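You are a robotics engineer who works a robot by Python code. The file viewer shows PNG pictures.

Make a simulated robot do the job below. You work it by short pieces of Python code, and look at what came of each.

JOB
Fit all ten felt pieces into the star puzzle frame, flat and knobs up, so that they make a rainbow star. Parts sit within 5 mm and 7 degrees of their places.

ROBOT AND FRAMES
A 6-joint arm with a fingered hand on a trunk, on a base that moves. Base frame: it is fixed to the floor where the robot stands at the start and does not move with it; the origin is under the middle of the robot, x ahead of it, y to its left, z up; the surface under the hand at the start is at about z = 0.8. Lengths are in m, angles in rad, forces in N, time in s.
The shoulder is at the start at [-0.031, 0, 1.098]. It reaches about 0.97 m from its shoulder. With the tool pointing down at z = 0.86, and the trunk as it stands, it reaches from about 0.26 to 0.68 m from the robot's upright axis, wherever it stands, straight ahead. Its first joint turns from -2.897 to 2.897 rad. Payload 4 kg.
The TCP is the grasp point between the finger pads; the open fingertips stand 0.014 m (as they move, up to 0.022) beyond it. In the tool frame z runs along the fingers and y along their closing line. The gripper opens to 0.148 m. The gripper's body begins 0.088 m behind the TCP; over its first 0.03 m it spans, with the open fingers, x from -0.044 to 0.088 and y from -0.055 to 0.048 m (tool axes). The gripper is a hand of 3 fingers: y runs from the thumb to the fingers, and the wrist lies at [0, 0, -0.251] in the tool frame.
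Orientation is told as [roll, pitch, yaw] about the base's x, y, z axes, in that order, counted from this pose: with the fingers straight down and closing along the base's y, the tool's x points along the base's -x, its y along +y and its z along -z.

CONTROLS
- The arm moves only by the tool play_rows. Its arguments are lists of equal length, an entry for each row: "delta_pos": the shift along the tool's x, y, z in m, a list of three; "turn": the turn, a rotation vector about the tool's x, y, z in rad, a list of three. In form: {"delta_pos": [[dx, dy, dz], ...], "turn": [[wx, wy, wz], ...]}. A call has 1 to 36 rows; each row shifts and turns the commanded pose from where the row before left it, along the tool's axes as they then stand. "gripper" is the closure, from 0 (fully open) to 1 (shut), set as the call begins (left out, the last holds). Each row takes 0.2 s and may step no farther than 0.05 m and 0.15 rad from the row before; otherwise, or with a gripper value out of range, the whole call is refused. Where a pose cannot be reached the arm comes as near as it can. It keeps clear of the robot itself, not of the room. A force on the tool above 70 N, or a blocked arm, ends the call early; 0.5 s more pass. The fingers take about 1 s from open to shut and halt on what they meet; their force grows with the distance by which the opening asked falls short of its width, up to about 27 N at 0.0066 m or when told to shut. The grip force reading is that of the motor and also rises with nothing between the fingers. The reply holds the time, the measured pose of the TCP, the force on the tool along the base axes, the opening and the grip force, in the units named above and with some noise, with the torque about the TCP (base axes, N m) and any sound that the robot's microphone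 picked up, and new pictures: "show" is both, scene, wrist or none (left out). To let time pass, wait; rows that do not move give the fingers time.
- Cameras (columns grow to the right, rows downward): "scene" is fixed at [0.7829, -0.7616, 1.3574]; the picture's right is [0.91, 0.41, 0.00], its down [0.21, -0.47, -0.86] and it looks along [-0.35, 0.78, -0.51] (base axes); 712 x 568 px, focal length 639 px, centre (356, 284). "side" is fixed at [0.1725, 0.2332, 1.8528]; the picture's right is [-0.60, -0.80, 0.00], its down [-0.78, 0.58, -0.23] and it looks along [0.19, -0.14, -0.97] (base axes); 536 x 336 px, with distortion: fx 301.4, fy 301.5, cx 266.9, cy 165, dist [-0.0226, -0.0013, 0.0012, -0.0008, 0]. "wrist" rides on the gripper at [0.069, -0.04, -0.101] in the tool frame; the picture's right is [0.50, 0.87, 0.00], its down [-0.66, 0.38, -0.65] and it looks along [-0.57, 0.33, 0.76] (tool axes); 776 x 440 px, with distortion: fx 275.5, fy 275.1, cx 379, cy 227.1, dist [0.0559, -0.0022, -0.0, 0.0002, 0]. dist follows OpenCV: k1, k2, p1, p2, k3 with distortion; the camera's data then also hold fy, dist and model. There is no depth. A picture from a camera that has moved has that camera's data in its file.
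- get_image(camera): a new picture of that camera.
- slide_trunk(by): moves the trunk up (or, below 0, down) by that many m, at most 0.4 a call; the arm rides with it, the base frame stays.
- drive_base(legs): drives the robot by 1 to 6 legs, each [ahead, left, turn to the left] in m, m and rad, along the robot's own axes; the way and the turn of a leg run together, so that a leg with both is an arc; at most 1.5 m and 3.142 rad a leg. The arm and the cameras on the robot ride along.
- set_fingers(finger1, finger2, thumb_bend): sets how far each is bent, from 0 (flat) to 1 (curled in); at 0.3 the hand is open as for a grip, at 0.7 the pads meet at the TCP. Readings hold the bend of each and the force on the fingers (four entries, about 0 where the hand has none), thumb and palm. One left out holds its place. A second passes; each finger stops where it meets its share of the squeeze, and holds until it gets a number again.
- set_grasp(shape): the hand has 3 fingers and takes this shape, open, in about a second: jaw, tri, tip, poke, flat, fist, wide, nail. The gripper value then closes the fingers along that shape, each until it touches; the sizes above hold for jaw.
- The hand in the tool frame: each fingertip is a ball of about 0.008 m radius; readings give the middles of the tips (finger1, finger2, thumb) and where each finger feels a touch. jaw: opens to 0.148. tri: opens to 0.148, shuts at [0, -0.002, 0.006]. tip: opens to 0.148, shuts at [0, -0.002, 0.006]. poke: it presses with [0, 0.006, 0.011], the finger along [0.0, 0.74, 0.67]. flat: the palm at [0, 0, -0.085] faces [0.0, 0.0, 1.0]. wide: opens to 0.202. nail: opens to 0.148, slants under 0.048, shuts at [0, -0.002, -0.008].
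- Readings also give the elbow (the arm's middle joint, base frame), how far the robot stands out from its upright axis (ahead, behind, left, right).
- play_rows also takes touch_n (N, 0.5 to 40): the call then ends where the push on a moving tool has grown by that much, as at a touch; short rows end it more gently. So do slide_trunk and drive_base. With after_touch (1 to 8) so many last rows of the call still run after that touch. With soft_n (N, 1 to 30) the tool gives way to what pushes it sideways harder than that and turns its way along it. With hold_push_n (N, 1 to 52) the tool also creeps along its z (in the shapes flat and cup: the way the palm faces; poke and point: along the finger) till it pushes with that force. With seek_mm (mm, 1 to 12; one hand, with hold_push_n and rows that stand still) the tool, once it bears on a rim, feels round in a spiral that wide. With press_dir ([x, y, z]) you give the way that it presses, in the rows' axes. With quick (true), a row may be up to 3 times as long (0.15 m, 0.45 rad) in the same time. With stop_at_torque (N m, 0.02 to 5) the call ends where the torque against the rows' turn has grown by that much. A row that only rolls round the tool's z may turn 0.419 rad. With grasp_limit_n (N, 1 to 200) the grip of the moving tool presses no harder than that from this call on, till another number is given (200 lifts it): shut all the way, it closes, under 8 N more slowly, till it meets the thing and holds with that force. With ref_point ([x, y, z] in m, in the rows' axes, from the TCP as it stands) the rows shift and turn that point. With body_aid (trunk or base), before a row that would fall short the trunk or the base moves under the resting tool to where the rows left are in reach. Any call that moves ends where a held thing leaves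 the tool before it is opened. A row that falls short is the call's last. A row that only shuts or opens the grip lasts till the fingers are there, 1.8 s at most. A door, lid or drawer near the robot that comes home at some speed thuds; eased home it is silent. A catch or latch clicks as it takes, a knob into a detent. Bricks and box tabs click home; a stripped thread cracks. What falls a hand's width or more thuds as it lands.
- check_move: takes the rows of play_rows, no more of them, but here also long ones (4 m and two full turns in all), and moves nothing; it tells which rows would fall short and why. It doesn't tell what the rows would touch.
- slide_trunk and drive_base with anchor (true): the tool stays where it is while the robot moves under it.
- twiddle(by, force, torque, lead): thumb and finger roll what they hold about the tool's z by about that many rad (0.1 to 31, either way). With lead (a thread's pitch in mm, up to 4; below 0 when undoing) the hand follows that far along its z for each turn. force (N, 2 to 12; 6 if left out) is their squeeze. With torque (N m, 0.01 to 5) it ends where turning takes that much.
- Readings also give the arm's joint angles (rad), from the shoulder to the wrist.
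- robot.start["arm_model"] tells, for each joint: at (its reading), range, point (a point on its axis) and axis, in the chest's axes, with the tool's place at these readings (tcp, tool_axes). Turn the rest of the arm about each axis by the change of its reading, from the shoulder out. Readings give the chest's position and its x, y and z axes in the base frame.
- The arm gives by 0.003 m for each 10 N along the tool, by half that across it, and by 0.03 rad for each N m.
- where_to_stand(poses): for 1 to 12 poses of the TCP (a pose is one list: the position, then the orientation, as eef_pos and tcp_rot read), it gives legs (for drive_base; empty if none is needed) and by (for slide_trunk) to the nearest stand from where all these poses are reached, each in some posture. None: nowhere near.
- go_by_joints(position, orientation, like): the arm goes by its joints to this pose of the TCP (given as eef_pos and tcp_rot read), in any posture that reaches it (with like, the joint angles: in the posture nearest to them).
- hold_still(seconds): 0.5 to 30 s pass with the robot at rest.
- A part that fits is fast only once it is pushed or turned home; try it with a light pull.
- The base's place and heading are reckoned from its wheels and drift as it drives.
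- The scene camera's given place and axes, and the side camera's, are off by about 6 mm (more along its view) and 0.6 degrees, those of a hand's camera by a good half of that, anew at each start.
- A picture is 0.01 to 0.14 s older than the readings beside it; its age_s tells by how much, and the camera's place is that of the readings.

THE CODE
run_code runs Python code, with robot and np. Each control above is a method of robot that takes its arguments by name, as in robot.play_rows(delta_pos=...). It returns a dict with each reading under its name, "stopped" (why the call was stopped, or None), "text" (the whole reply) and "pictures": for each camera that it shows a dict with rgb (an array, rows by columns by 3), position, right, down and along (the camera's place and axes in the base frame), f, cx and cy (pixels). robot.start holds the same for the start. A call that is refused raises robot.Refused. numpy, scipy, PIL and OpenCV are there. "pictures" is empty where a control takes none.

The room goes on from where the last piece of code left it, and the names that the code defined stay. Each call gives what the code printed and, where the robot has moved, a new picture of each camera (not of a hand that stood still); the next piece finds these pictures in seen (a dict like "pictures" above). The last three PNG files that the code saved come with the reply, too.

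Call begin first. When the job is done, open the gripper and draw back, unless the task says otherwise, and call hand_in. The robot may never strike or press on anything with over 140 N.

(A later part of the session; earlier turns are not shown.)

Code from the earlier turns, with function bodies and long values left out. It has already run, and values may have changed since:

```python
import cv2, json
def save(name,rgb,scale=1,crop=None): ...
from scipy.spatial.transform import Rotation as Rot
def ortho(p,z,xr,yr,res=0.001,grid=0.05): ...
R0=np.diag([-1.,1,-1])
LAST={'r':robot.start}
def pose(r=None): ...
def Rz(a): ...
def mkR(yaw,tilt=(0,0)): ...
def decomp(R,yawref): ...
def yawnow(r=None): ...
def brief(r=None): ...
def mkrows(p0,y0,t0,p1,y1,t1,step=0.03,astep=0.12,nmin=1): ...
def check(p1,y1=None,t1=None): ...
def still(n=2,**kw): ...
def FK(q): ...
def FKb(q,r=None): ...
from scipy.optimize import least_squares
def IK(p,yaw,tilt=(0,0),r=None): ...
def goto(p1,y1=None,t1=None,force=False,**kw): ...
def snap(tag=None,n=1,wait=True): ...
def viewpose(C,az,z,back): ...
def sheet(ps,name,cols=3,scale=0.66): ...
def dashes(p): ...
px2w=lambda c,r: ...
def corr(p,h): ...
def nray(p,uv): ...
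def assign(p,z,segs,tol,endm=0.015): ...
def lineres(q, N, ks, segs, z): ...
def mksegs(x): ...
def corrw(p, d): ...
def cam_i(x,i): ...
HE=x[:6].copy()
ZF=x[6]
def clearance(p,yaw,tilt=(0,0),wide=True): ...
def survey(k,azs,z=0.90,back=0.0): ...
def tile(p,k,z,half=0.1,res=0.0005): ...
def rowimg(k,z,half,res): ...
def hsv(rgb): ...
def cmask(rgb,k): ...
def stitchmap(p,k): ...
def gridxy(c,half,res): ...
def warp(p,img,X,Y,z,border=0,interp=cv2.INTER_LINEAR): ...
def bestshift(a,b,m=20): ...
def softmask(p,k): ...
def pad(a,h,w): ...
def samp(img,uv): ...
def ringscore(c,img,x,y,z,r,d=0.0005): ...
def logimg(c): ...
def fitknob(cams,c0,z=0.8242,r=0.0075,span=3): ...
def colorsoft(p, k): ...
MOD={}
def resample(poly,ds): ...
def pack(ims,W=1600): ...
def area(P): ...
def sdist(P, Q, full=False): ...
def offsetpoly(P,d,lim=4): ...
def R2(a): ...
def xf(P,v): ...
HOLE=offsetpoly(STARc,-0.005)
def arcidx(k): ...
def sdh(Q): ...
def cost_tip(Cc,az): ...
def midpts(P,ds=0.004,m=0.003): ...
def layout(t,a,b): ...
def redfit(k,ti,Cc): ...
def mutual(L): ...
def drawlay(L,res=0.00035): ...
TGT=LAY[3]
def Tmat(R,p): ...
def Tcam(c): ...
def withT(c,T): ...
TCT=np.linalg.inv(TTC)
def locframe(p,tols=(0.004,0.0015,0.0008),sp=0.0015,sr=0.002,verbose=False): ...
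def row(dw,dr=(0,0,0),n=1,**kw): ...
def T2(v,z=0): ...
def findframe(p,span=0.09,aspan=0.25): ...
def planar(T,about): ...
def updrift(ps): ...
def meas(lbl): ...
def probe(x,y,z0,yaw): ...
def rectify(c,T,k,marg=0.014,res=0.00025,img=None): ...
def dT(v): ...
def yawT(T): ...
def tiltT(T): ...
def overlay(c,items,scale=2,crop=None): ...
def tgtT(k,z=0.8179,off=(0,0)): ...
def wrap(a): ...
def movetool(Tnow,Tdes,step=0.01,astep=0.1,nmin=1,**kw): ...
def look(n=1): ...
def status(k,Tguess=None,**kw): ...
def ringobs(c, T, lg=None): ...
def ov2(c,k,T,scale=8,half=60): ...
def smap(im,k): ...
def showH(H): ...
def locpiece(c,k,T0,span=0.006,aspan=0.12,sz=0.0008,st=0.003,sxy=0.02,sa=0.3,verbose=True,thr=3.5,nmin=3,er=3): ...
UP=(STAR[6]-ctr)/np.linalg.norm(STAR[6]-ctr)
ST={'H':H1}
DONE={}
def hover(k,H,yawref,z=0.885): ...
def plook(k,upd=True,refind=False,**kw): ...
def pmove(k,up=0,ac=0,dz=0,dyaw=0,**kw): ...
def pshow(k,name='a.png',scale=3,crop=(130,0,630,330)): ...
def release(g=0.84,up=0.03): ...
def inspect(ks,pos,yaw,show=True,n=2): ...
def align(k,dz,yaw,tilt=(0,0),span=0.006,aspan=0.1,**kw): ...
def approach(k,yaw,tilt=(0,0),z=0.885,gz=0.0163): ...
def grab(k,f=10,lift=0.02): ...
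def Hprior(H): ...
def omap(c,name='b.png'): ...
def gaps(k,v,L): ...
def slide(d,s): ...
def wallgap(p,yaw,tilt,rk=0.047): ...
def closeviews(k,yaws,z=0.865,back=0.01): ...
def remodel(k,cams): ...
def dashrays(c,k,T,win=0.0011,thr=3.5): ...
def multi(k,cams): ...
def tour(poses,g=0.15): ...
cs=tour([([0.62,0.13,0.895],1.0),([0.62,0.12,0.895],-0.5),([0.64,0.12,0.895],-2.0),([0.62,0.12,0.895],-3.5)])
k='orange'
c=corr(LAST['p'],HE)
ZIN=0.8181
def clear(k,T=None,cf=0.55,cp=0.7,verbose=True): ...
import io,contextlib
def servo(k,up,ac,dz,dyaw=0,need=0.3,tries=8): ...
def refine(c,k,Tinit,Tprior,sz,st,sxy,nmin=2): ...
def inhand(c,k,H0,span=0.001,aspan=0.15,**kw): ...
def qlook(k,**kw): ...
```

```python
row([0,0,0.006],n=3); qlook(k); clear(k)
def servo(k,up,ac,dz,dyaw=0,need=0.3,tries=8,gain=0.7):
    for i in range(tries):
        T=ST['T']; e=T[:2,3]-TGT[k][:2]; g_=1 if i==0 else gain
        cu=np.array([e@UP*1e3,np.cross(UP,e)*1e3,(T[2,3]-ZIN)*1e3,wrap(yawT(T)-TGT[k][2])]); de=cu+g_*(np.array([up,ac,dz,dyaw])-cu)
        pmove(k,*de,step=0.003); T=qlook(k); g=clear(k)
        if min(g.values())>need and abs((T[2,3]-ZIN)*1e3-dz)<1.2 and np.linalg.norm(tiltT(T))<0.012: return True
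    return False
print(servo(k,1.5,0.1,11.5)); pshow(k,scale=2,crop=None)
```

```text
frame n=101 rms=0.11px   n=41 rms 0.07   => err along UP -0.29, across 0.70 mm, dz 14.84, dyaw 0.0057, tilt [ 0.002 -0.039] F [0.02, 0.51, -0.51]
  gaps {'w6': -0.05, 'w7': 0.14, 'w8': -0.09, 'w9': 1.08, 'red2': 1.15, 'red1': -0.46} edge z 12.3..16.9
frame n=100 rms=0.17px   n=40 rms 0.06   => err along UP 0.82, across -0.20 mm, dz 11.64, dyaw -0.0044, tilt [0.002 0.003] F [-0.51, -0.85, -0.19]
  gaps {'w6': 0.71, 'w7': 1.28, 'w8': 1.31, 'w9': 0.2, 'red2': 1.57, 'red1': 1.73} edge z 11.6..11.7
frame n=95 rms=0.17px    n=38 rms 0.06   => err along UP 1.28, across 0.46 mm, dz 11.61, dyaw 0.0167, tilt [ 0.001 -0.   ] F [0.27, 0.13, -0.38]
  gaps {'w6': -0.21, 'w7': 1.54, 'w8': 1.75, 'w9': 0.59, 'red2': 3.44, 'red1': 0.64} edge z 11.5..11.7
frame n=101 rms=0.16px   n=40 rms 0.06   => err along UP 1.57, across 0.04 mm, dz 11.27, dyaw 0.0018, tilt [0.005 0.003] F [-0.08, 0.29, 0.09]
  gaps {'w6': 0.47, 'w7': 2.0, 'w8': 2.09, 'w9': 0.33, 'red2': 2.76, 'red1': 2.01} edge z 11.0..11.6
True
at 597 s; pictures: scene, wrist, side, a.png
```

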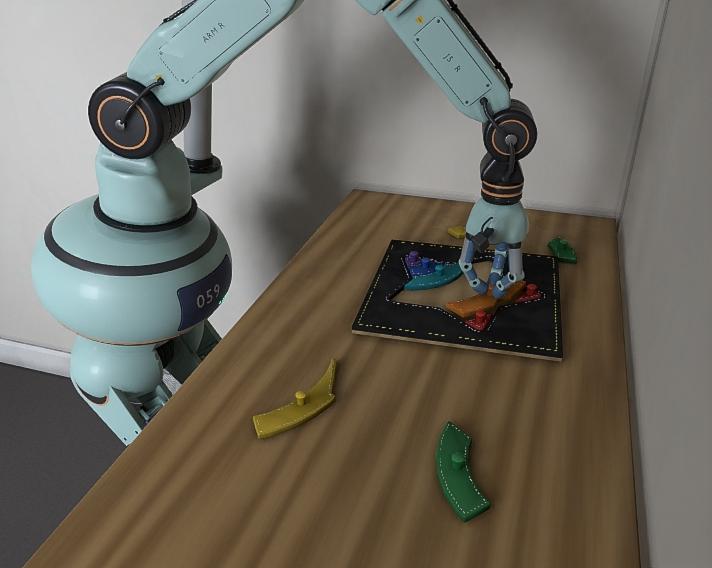

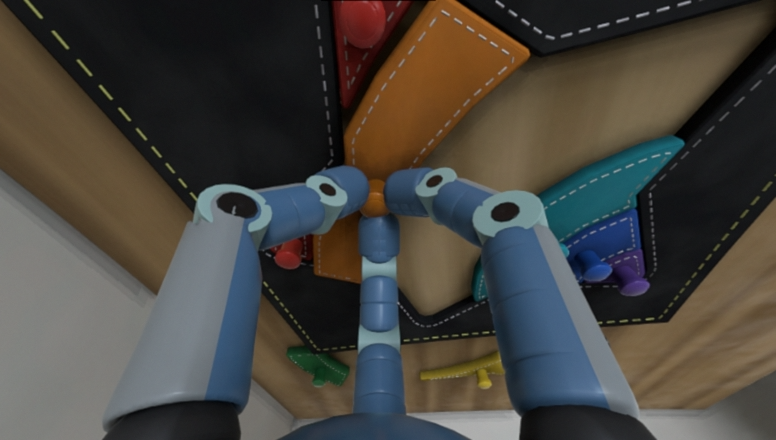

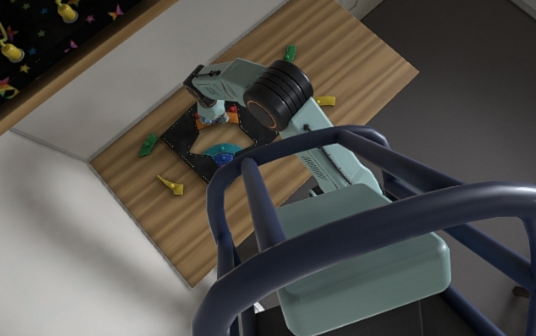

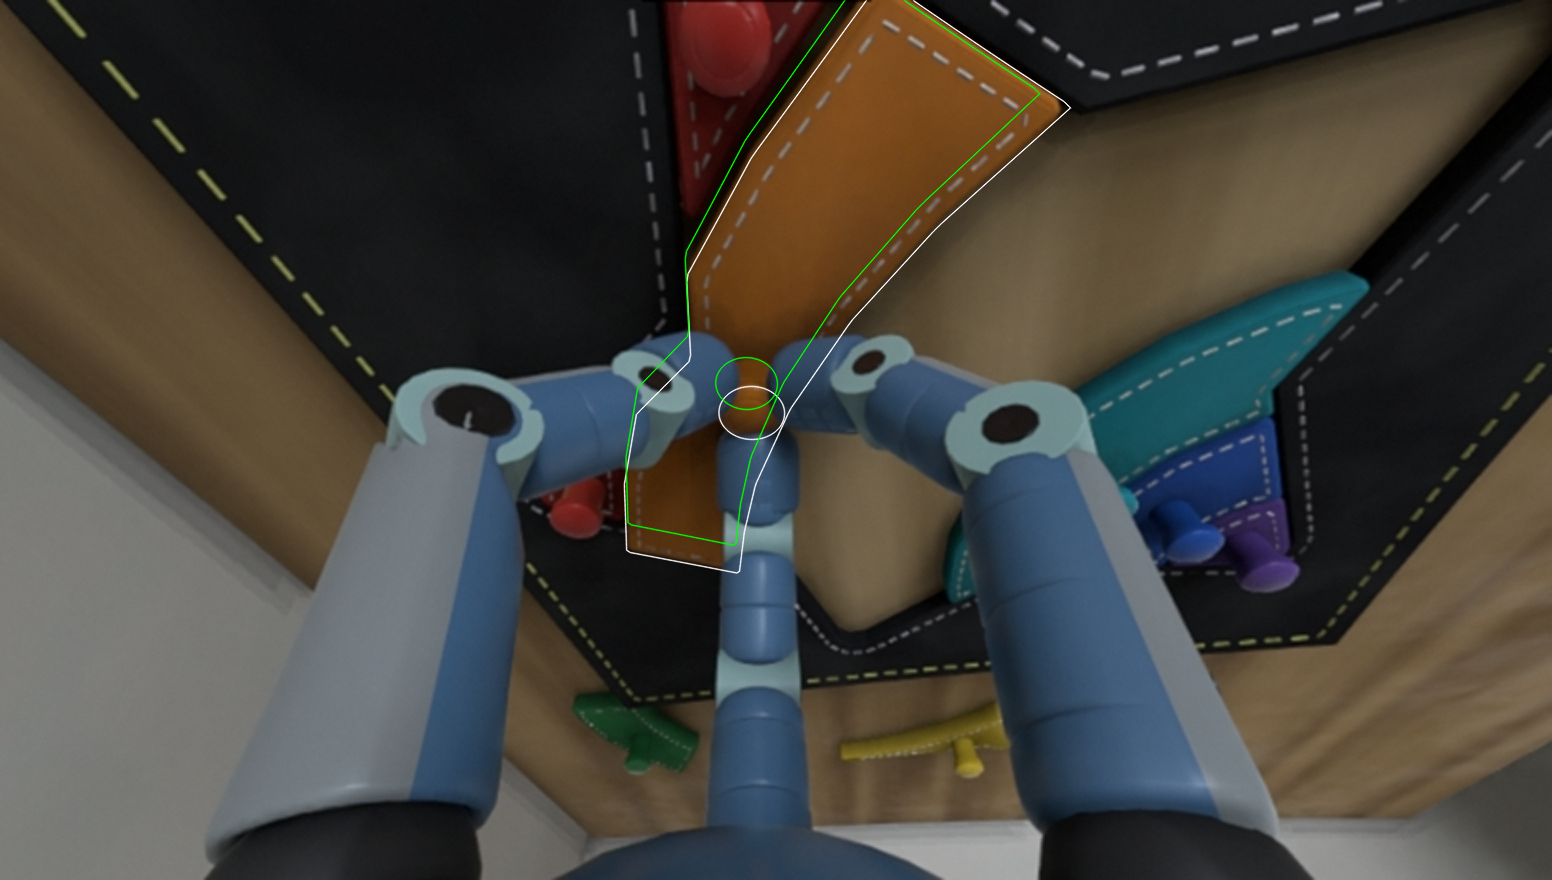

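```python
def down(k,dz,**kw):
    Td=ST['Tt'].copy(); Td[2,3]-=dz*1e-3; a=dict(step=0.001,touch_n=3); a.update(kw)
    r=movetool(ST['Tt'],Td,**a); T=qlook(k); clear(k); return r
for d in (3.5,3,3):
    r=down(k,d)
    if r['stopped'] or np.linalg.norm(tiltT(ST['T']))>0.02: break
pshow(k,scale=2,crop=None)
```

```text
frame n=93 rms=0.09px    n=37 rms 0.07   => err along UP 1.53, across 0.03 mm, dz 8.03, dyaw 0.0018, tilt [0.003 0.002] F [0.27, 0.16, -0.91]
  gaps {'w6': 0.49, 'w7': 1.94, 'w8': 2.04, 'w9': 0.32, 'red2': 2.7, 'red1': 1.95} edge z 7.8..8.3
frame n=96 rms=0.15px    n=40 rms 0.07   => err along UP 1.53, across -0.01 mm, dz 5.79, dyaw 0.0052, tilt [0.01  0.014] F [-0.29, 0.24, 0.03]
  gaps {'w6': 0.45, 'w7': 1.96, 'w8': 2.17, 'w9': 0.23, 'red2': 3.02, 'red1': 1.85} edge z 5.4..6.3
frame n=99 rms=0.13px    n=40 rms 0.07   => err along UP 2.38, across -0.13 mm, dz 3.01, dyaw 0.0196, tilt [0.01  0.029] F [-0.05, 0.5, -0.31]
  gaps {'w6': 0.25, 'w7': 2.5, 'w8': 3.21, 'w9': -0.15, 'red2': 4.69, 'red1': 1.89} edge z 2.1..4.3
at 601 s; pictures: scene, wrist, side, a.png
```

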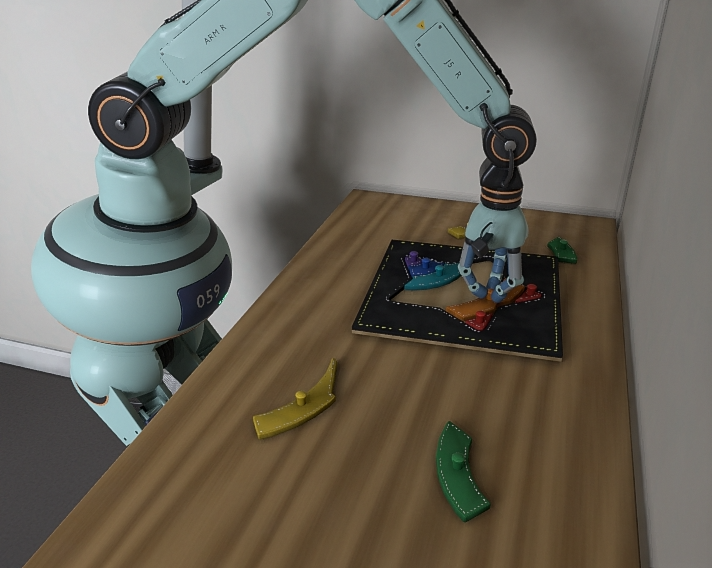

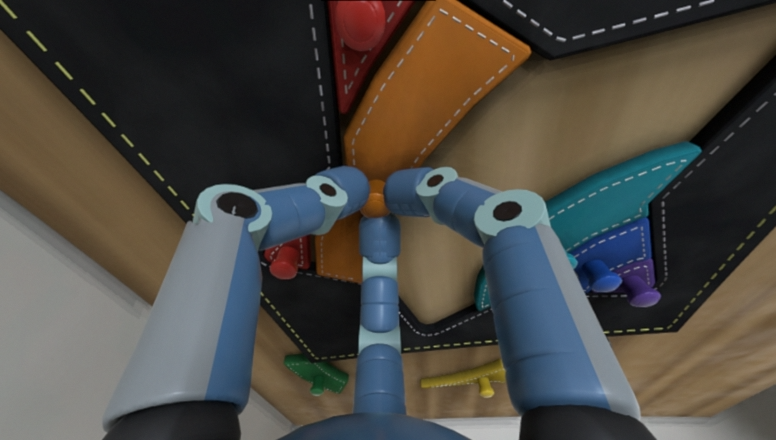

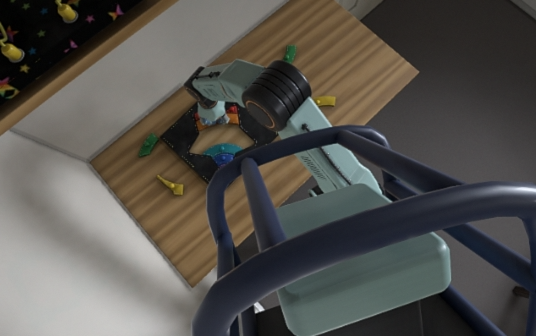

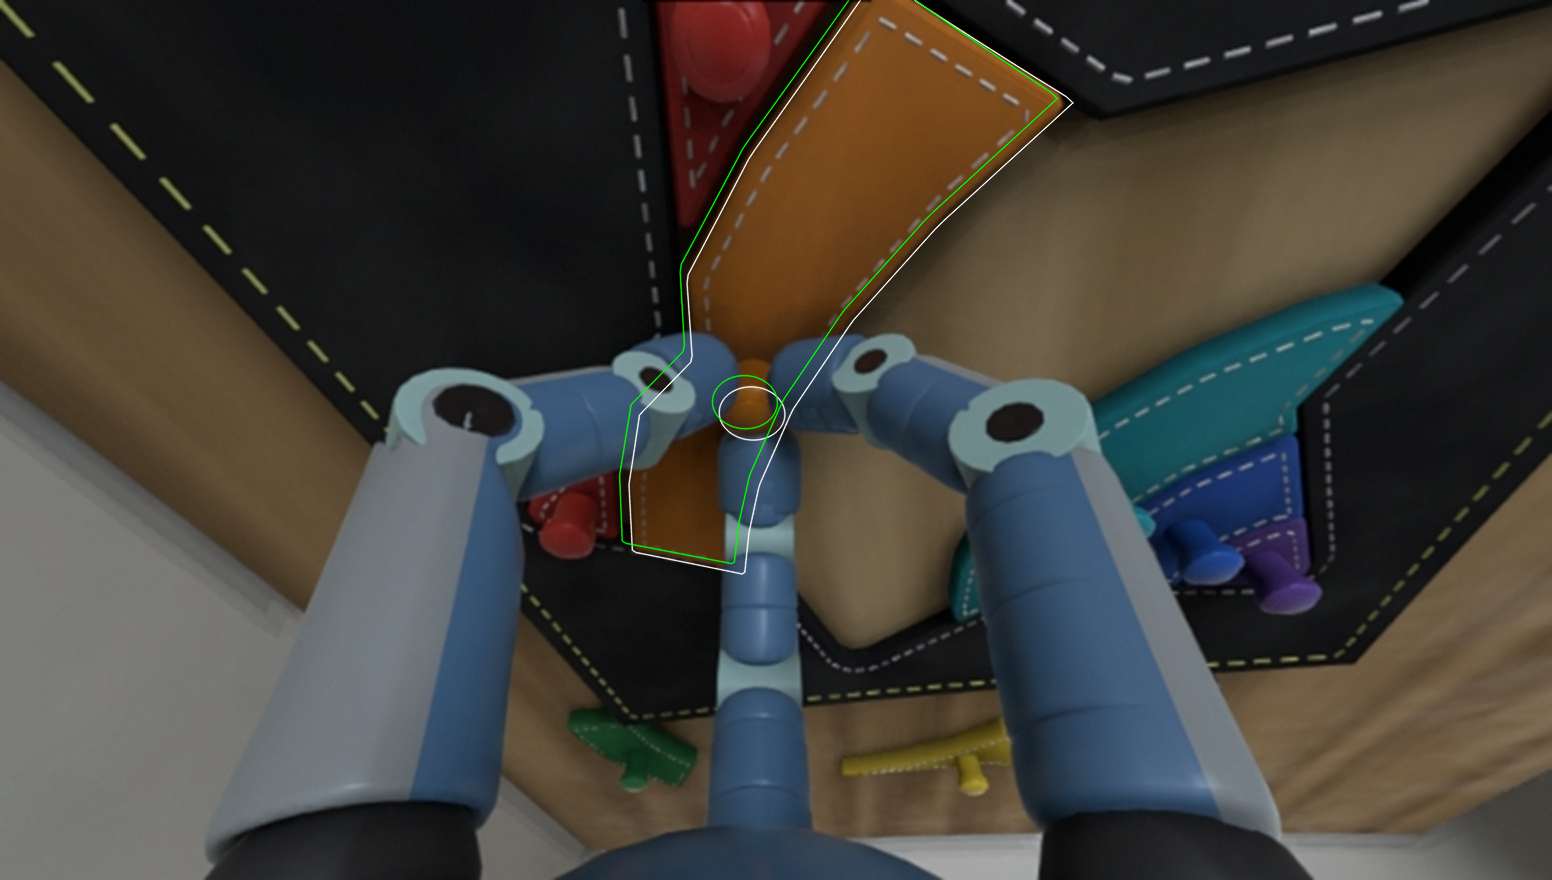

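```python
pmove(k,0.6,0,1.8,step=0.001,touch_n=3); qlook(k); clear(k)
pmove(k,-0.8,0,1.0,step=0.0007,touch_n=3); still(2); qlook(k); clear(k)
pshow(k,scale=2,crop=None)
```

```text
frame n=95 rms=0.22px    n=36 rms 0.08   => err along UP 0.65, across 0.47 mm, dz 1.57, dyaw -0.0011, tilt [-0.006 -0.018] F [0.03, 0.06, 0.03]
  gaps {'w6': 0.1, 'w7': 1.19, 'w8': 0.85, 'w9': 0.9, 'red2': 1.64, 'red1': 0.99} edge z 0.7..2.1
frame n=96 rms=0.22px    n=36 rms 0.06   => err along UP -0.85, across -0.24 mm, dz 1.33, dyaw 0.0006, tilt [-0.005 -0.001] F [-0.39, 0.28, -0.16]
  gaps {'w6': 0.76, 'w7': -0.35, 'w8': -0.21, 'w9': 0.46, 'red2': 0.25, 'red1': -0.22} edge z 0.9..1.7
at 604 s; pictures: scene, wrist, side, a.png
```

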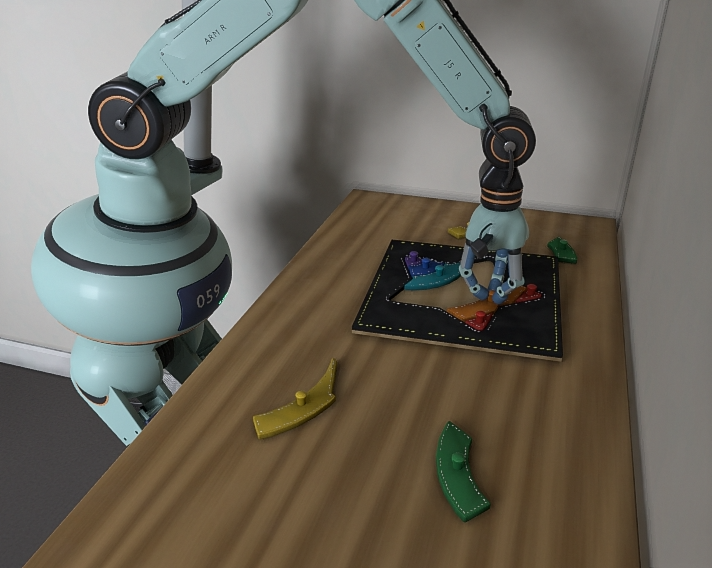

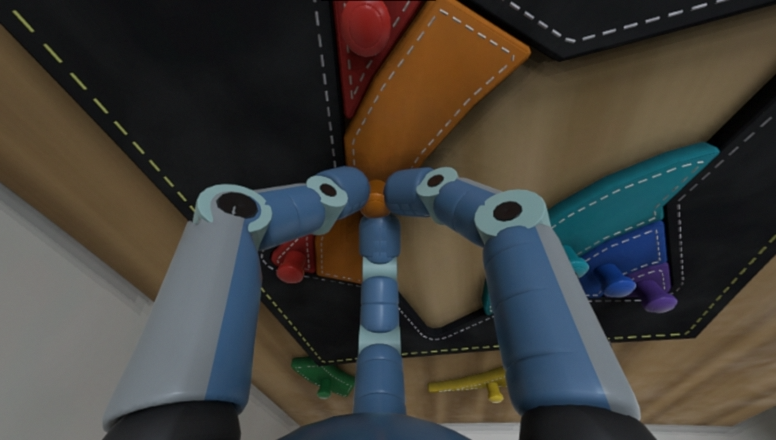

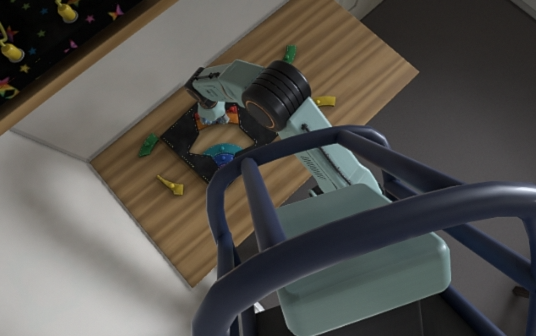

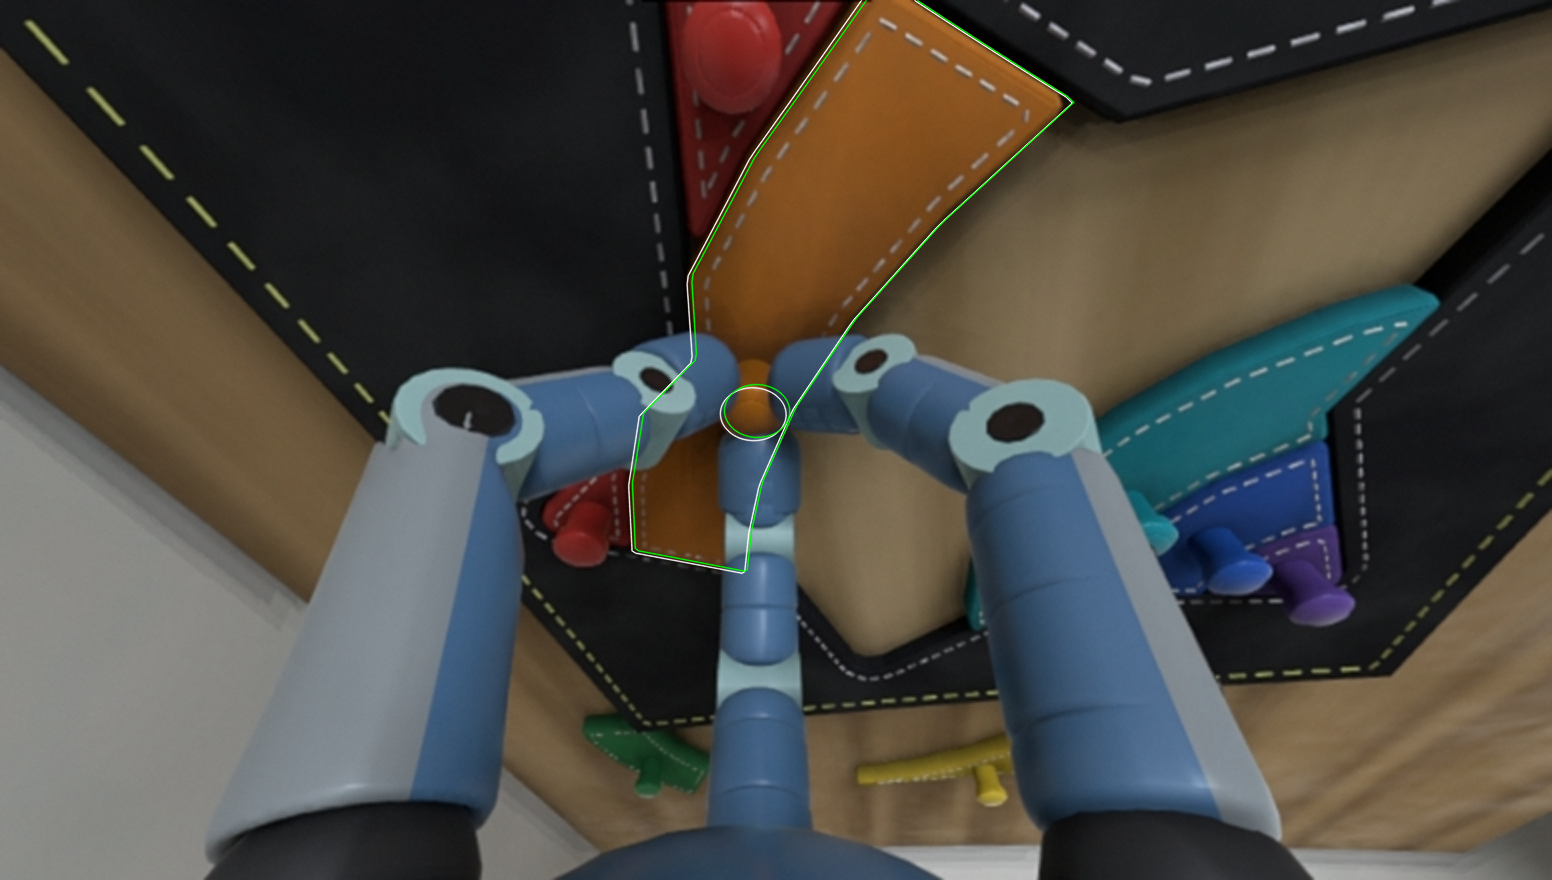

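```python
down(k,1.2); release(0.82)
cs=tour([([0.61,0.13,0.895],0.9),([0.62,0.12,0.895],-0.5)])
for n_ in ('orange','red1','red2'): multi(n_,cs)
omap(cs[-1],'a.png')
k='yelL'; ST['n']=0
approach(k,0.55); grab(k); c=corr(LAST['p'],HE); save('b.png',overlay(c,[(k,Tcam(c)@TCT@ST['H'],(255,255,255))],2))
```

```text
frame n=95 rms=0.14px    n=37 rms 0.08   => err along UP -0.82, across -0.48 mm, dz 0.05, dyaw -0.0032, tilt [-0.005 -0.   ] F [-0.83, 0.36, 0.48]
  gaps {'w6': 0.99, 'w7': -0.38, 'w8': -0.18, 'w9': 0.19, 'red2': -0.04, 'red1': 0.13} edge z -0.3..0.4
open 0.0272 [0.1, 0.0, 0.0, 0.0, 0.0, 0.1]
frame n=111 rms=0.07px d=[ 1.4  0.5 -0.2 -0.6 -1.4  1.4]
frame n=103 rms=0.15px d=[ 0.5 -0.5  1.4  0.6 -0.5  1.2]
orange  views 2 n=130 up -0.75 ac -0.60 dz -0.22(0.06) dyaw -0.004 tilt [-0.001  0.003](0.003) edge z -0.4..-0.0
red1    views 2 n= 22 up -0.50 ac  0.13 dz  0.36(0.23) dyaw  0.015 tilt [-0.031 -0.022](0.024) edge z -0.3..1.1
red2    views 2 n= 26 up -0.47 ac -0.29 dz -0.07(0.16) dyaw  0.013 tilt [ 0.003 -0.01 ](0.013) edge z -0.3..0.1
  n 62 piece [ 453.3 -207.1  810.6] -0.001 tool-piece [ 1.1 -0.7 74.4] tool tilt [-0.001 -0.004]
  n 56 piece [ 453.3 -206.7  809.2] 0.001 tool-piece [-1.4 -0.1 39.6] tool tilt [-0.003  0.004]
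  n 57 piece [ 454.6 -206.7  808.9] -0.002 tool-piece [ 0.2  1.5 24.6] tool tilt [ 0.001 -0.004]
  in tool [-0.    0.97 16.69] axis [ 0.005  0.    -1.   ] yaw -0.551
closed 0.0097 5.8 [5.6, 5.7, 0.0, 0.0, 5.6, 0.0]
firm 0.0098 10.1 [8.4, 9.0, 0.0, 0.0, 8.5, 0.0] [-0.34, -0.03, 0.16]
  n=53 rms 0.08 sdtilt [0.001 0.005]  in tool [ 0.43  1.06 15.3 ] axis [ 0.001 -0.004 -1.   ] yaw -0.479
lifted 0.0098 9.8 [8.4, 8.9, 0.0, 0.0, 8.5, 0.1]
  n=53 rms 0.06 sdtilt [0.001 0.005]  in tool [ 0.42  1.07 15.33] axis [ 0.001 -0.005 -1.   ] yaw -0.478
at 627 s; pictures: scene, wrist, side, a.png, b.png
```

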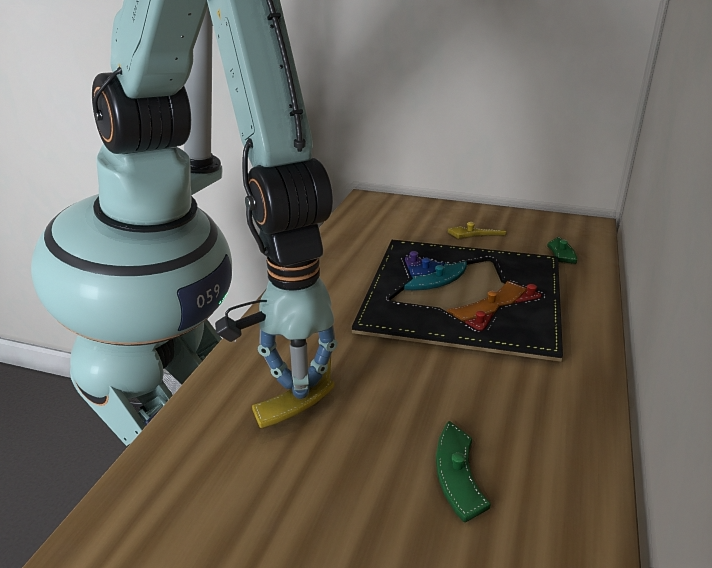

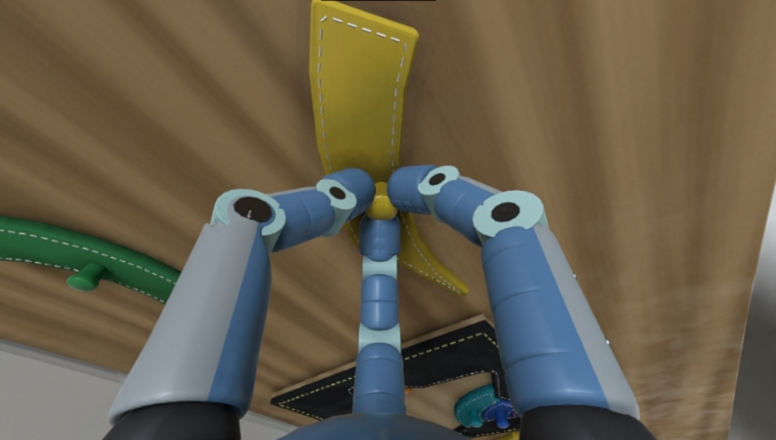

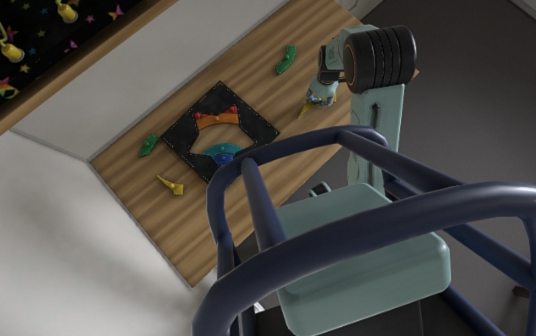

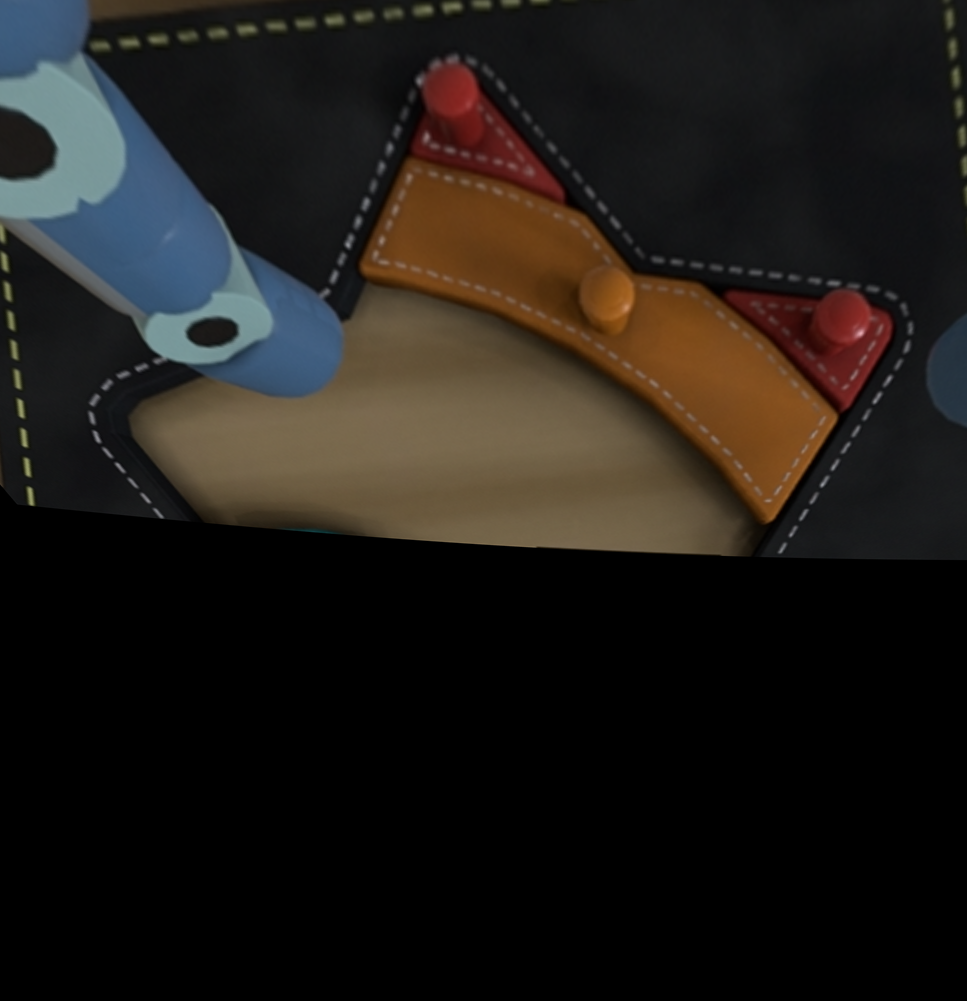

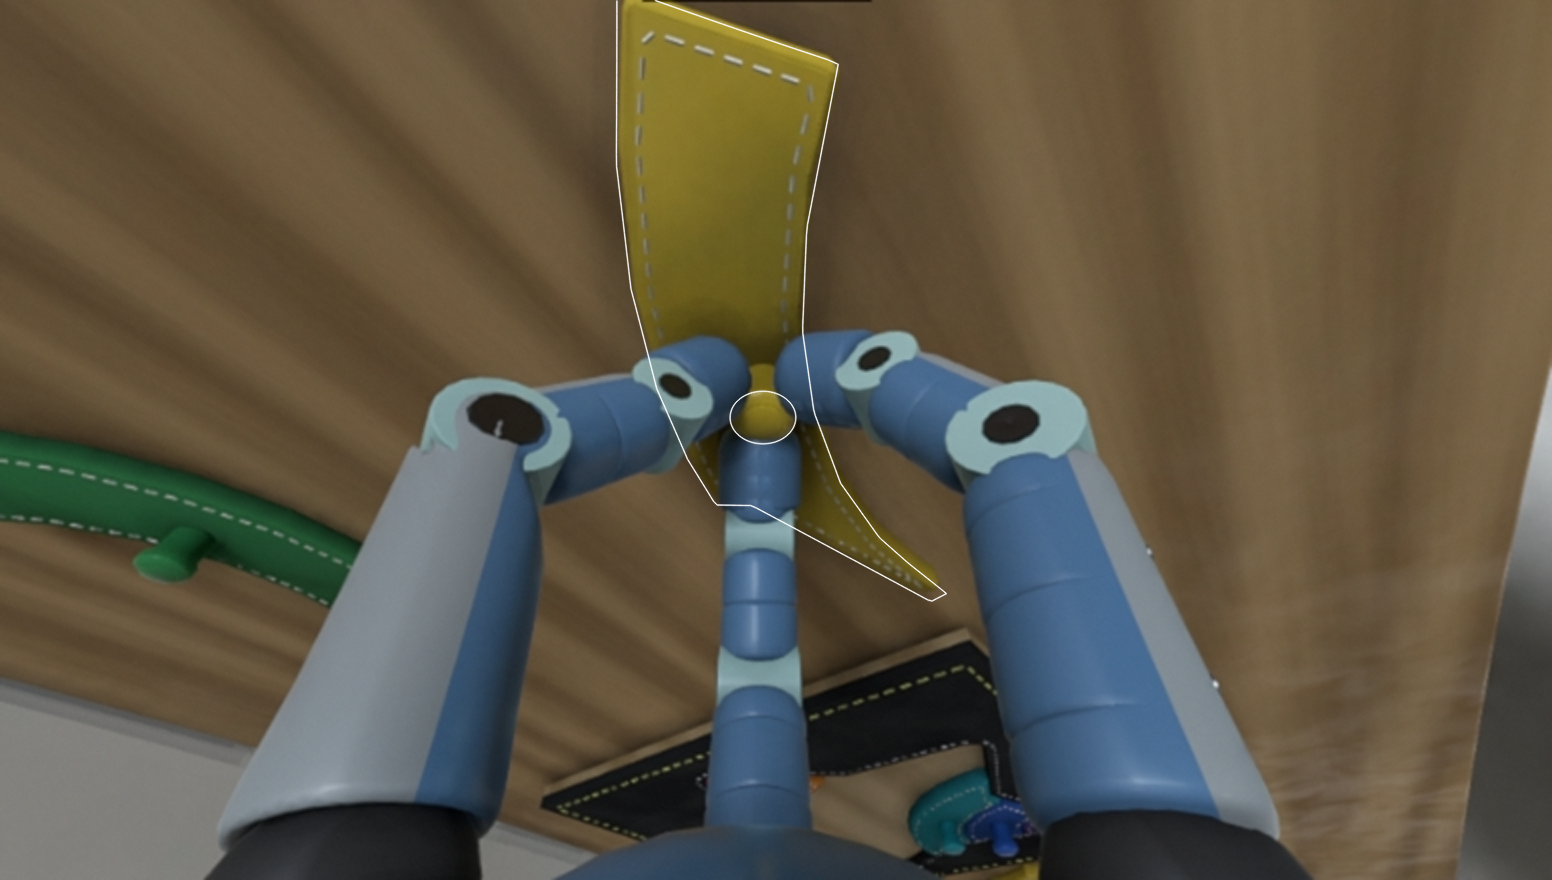

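```python
def fmap(c,items,name='b.png',z=None,res=0.0003):
    xr=(0.47,0.77);yr=(-0.01,0.28); im=ortho(c,ZF if z is None else z,xr,yr,res,None).copy()
    for k_,T,col in items:
        P=xf(MOD[k_]['outl'],np.r_[T[:2,3],yawT(T)]); cv2.polylines(im,[(np.c_[(yr[1]-P[:,1])/res,(xr[1]-P[:,0])/res]*16).astype(np.int32)],True,col,1,cv2.LINE_AA,4)
    save(name,im)
hover(k,ST['H'],0.6)
plook(k,refind=True,span=0.001,aspan=0.06); pmove(k,1.5,4.5,28,-0.015); qlook(k); clear(k)
print(servo(k,1.5,4.5,12,-0.015,need=1.0,tries=4))
for d in (3.5,3,3):
    r=down(k,d)
    if r['stopped'] or np.linalg.norm(tiltT(ST['T']))>0.02: break
pshow(k,scale=2,crop=None); fmap(ST['c'],[(k,ST['T'],(255,255,255))])
```

```text
t 631.7 pos [0.5976, 0.1732, 0.8883] yaw 0.567 tilt [0.002 0.001] F [0.9, -0.2, -0.4] w 0.0098 gf 9.9 q [-0.33, 0.571, 0.0, 1.637, -0.065, 0.789, -1.77] 
findframe [0.002 0.    0.005] 89 111
frame n=87 rms=0.15px d=[ 2.1 -0.4  0.3 -0.6 -0.2  0.4] sd [0.14 0.13 0.08]
  n=52 rms 0.07 sdtilt [0.001 0.005]  in tool [ 0.31  1.04 15.38] axis [ 0.009 -0.007 -1.   ] yaw -0.468
  => err along UP -0.21, across -1.92 mm, dz 54.13, dyaw 0.0096, tilt [ 0.016 -0.004] F [0.38, 0.07, -0.27]
frame n=82 rms=0.14px    n=52 rms 0.07   => err along UP 1.04, across 4.68 mm, dz 27.32, dyaw -0.0227, tilt [-0.005  0.004] F [0.58, 0.76, -0.96]
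  gaps {'w0': 2.91, 'w9': 5.35, 'orange': 2.28} edge z 26.7..27.8
frame n=84 rms=0.12px    n=53 rms 0.07   => err along UP 1.22, across 3.91 mm, dz 11.93, dyaw -0.0129, tilt [-0.002 -0.007] F [-0.17, -0.27, -0.28]
  gaps {'w0': 3.19, 'w9': 4.41, 'orange': 2.13} edge z 11.6..12.1
True
frame n=80 rms=0.12px    n=53 rms 0.06   => err along UP 1.94, across 3.14 mm, dz 7.66, dyaw -0.0126, tilt [-0.002 -0.007] F [-0.56, -0.1, -0.44]
  gaps {'w0': 3.04, 'w9': 3.55, 'orange': 2.98} edge z 7.4..7.9
frame n=88 rms=0.16px    n=53 rms 0.07   => err along UP 1.56, across 3.52 mm, dz 5.94, dyaw -0.0124, tilt [-0.003 -0.007] F [-0.37, -0.21, 0.02]
  gaps {'w0': 3.13, 'w9': 3.99, 'orange': 2.51} edge z 5.6..6.1
frame n=89 rms=0.23px    n=53 rms 0.07   => err along UP 1.49, across 4.27 mm, dz 2.42, dyaw -0.0123, tilt [-0.002 -0.006] F [-0.4, 0.4, -0.31]
  gaps {'w0': 3.71, 'w9': 4.74, 'orange': 2.3} edge z 2.1..2.6
at 640 s; pictures: scene, wrist, side, a.png, b.png
```

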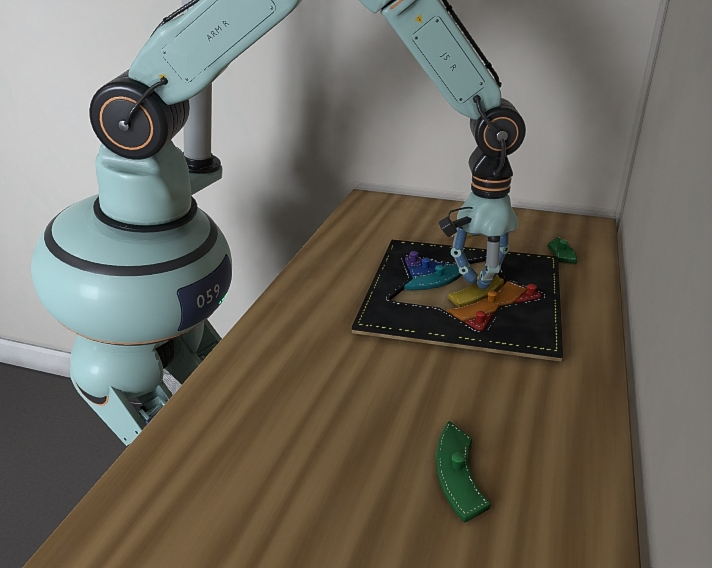

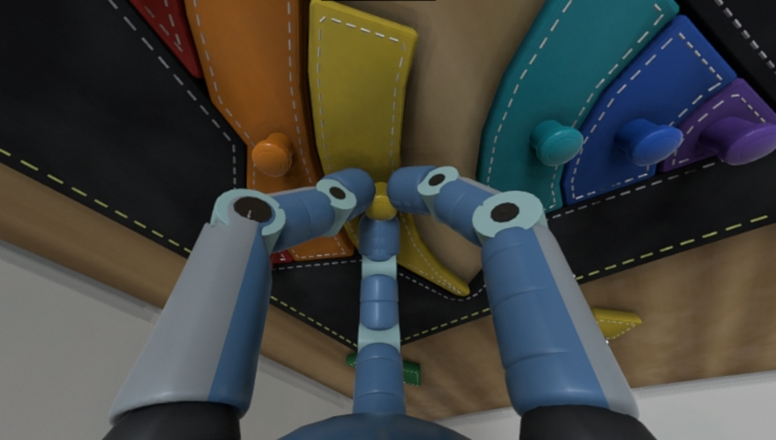

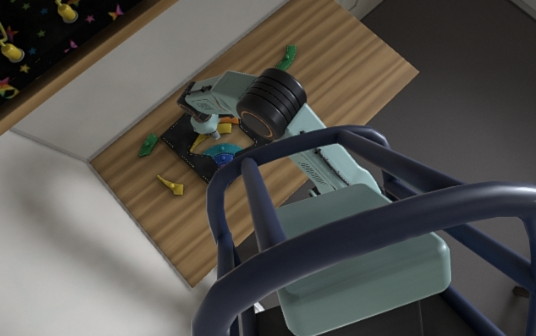

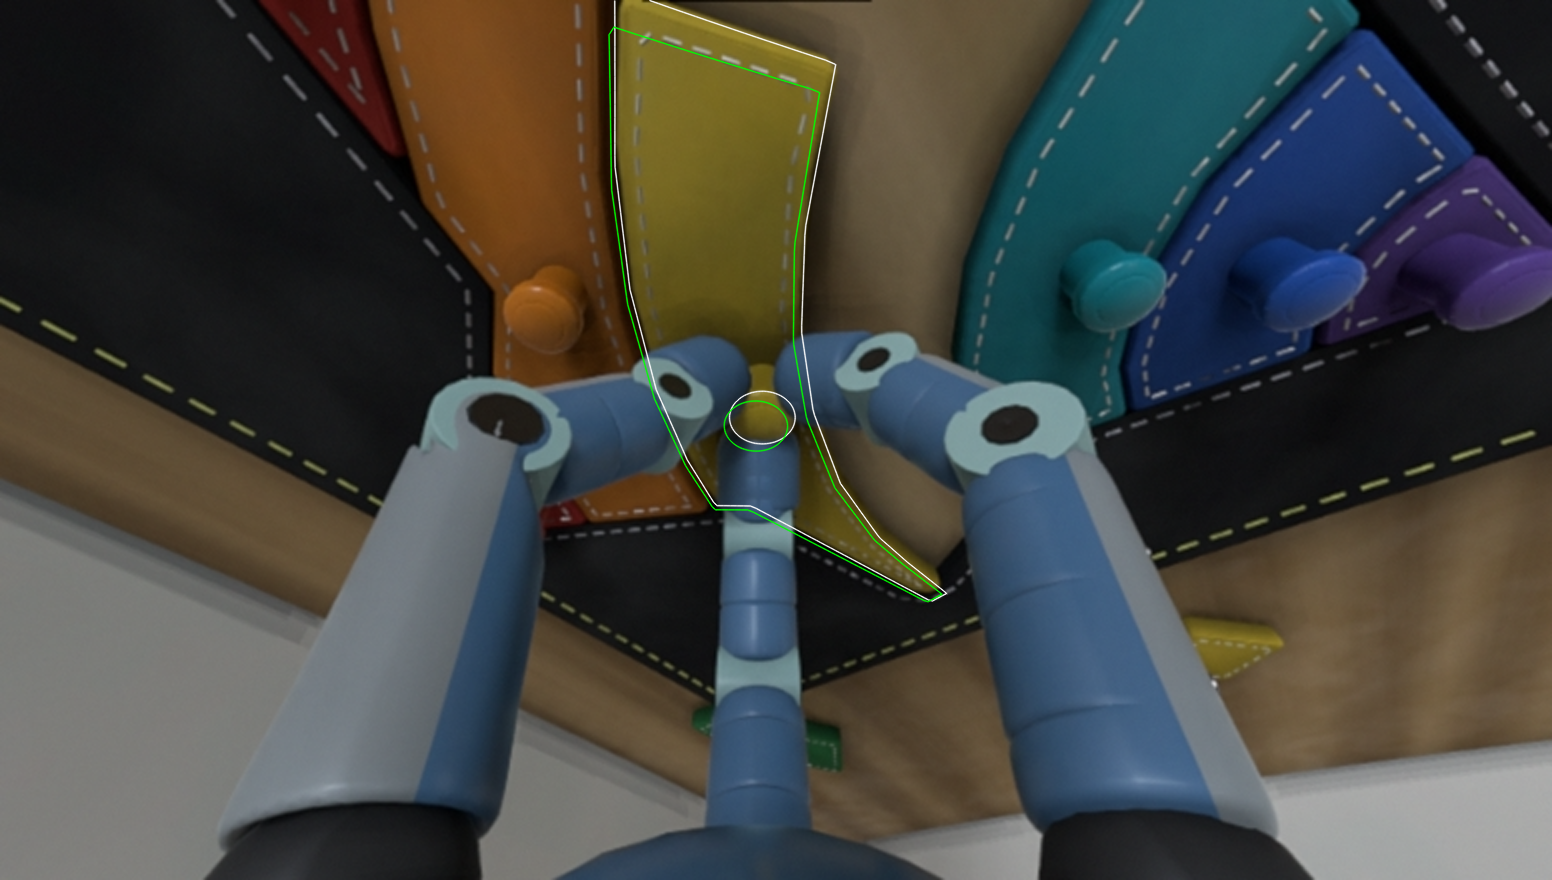

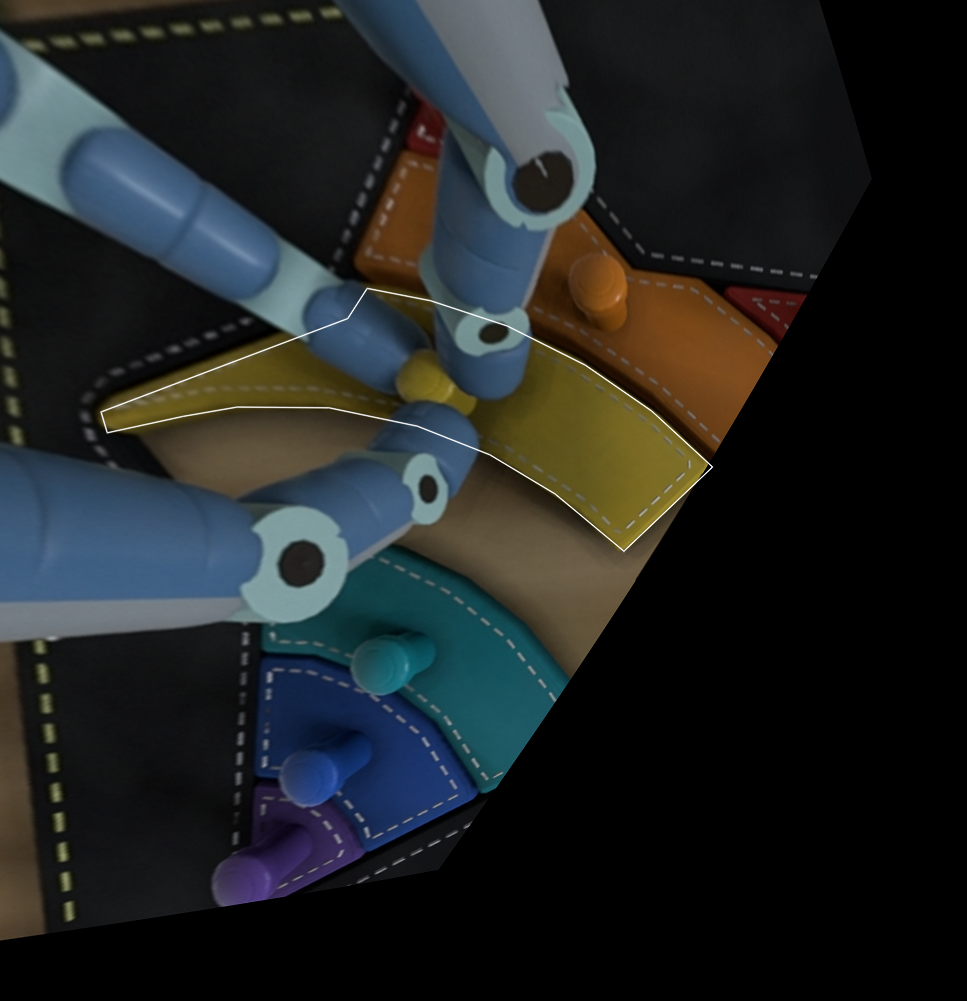

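```python
pmove(k,0.2,1.2,1.5,-0.003,step=0.001,touch_n=3); qlook(k); clear(k,cf=0.85)
pmove(k,-1.1,-0.2,1.2,0.002,step=0.0007,touch_n=3); still(2); qlook(k); clear(k,cf=0.85)
```

```text
frame n=80 rms=0.10px    n=53 rms 0.08   => err along UP 0.73, across 1.45 mm, dz 0.90, dyaw -0.0028, tilt [-0.005  0.003] F [-0.35, 0.69, -0.43]
  gaps {'w0': 2.23, 'w9': 2.27, 'orange': 1.71} edge z 0.4..1.3
frame n=79 rms=0.14px    n=53 rms 0.07   => err along UP -1.29, across -0.22 mm, dz 1.81, dyaw 0.0025, tilt [0.005 0.004] F [0.02, 0.8, -0.22]
  gaps {'w0': -0.03, 'w9': 0.75, 'orange': -0.18} edge z 1.5..2.4
at 643 s; pictures: scene, wrist, side
```

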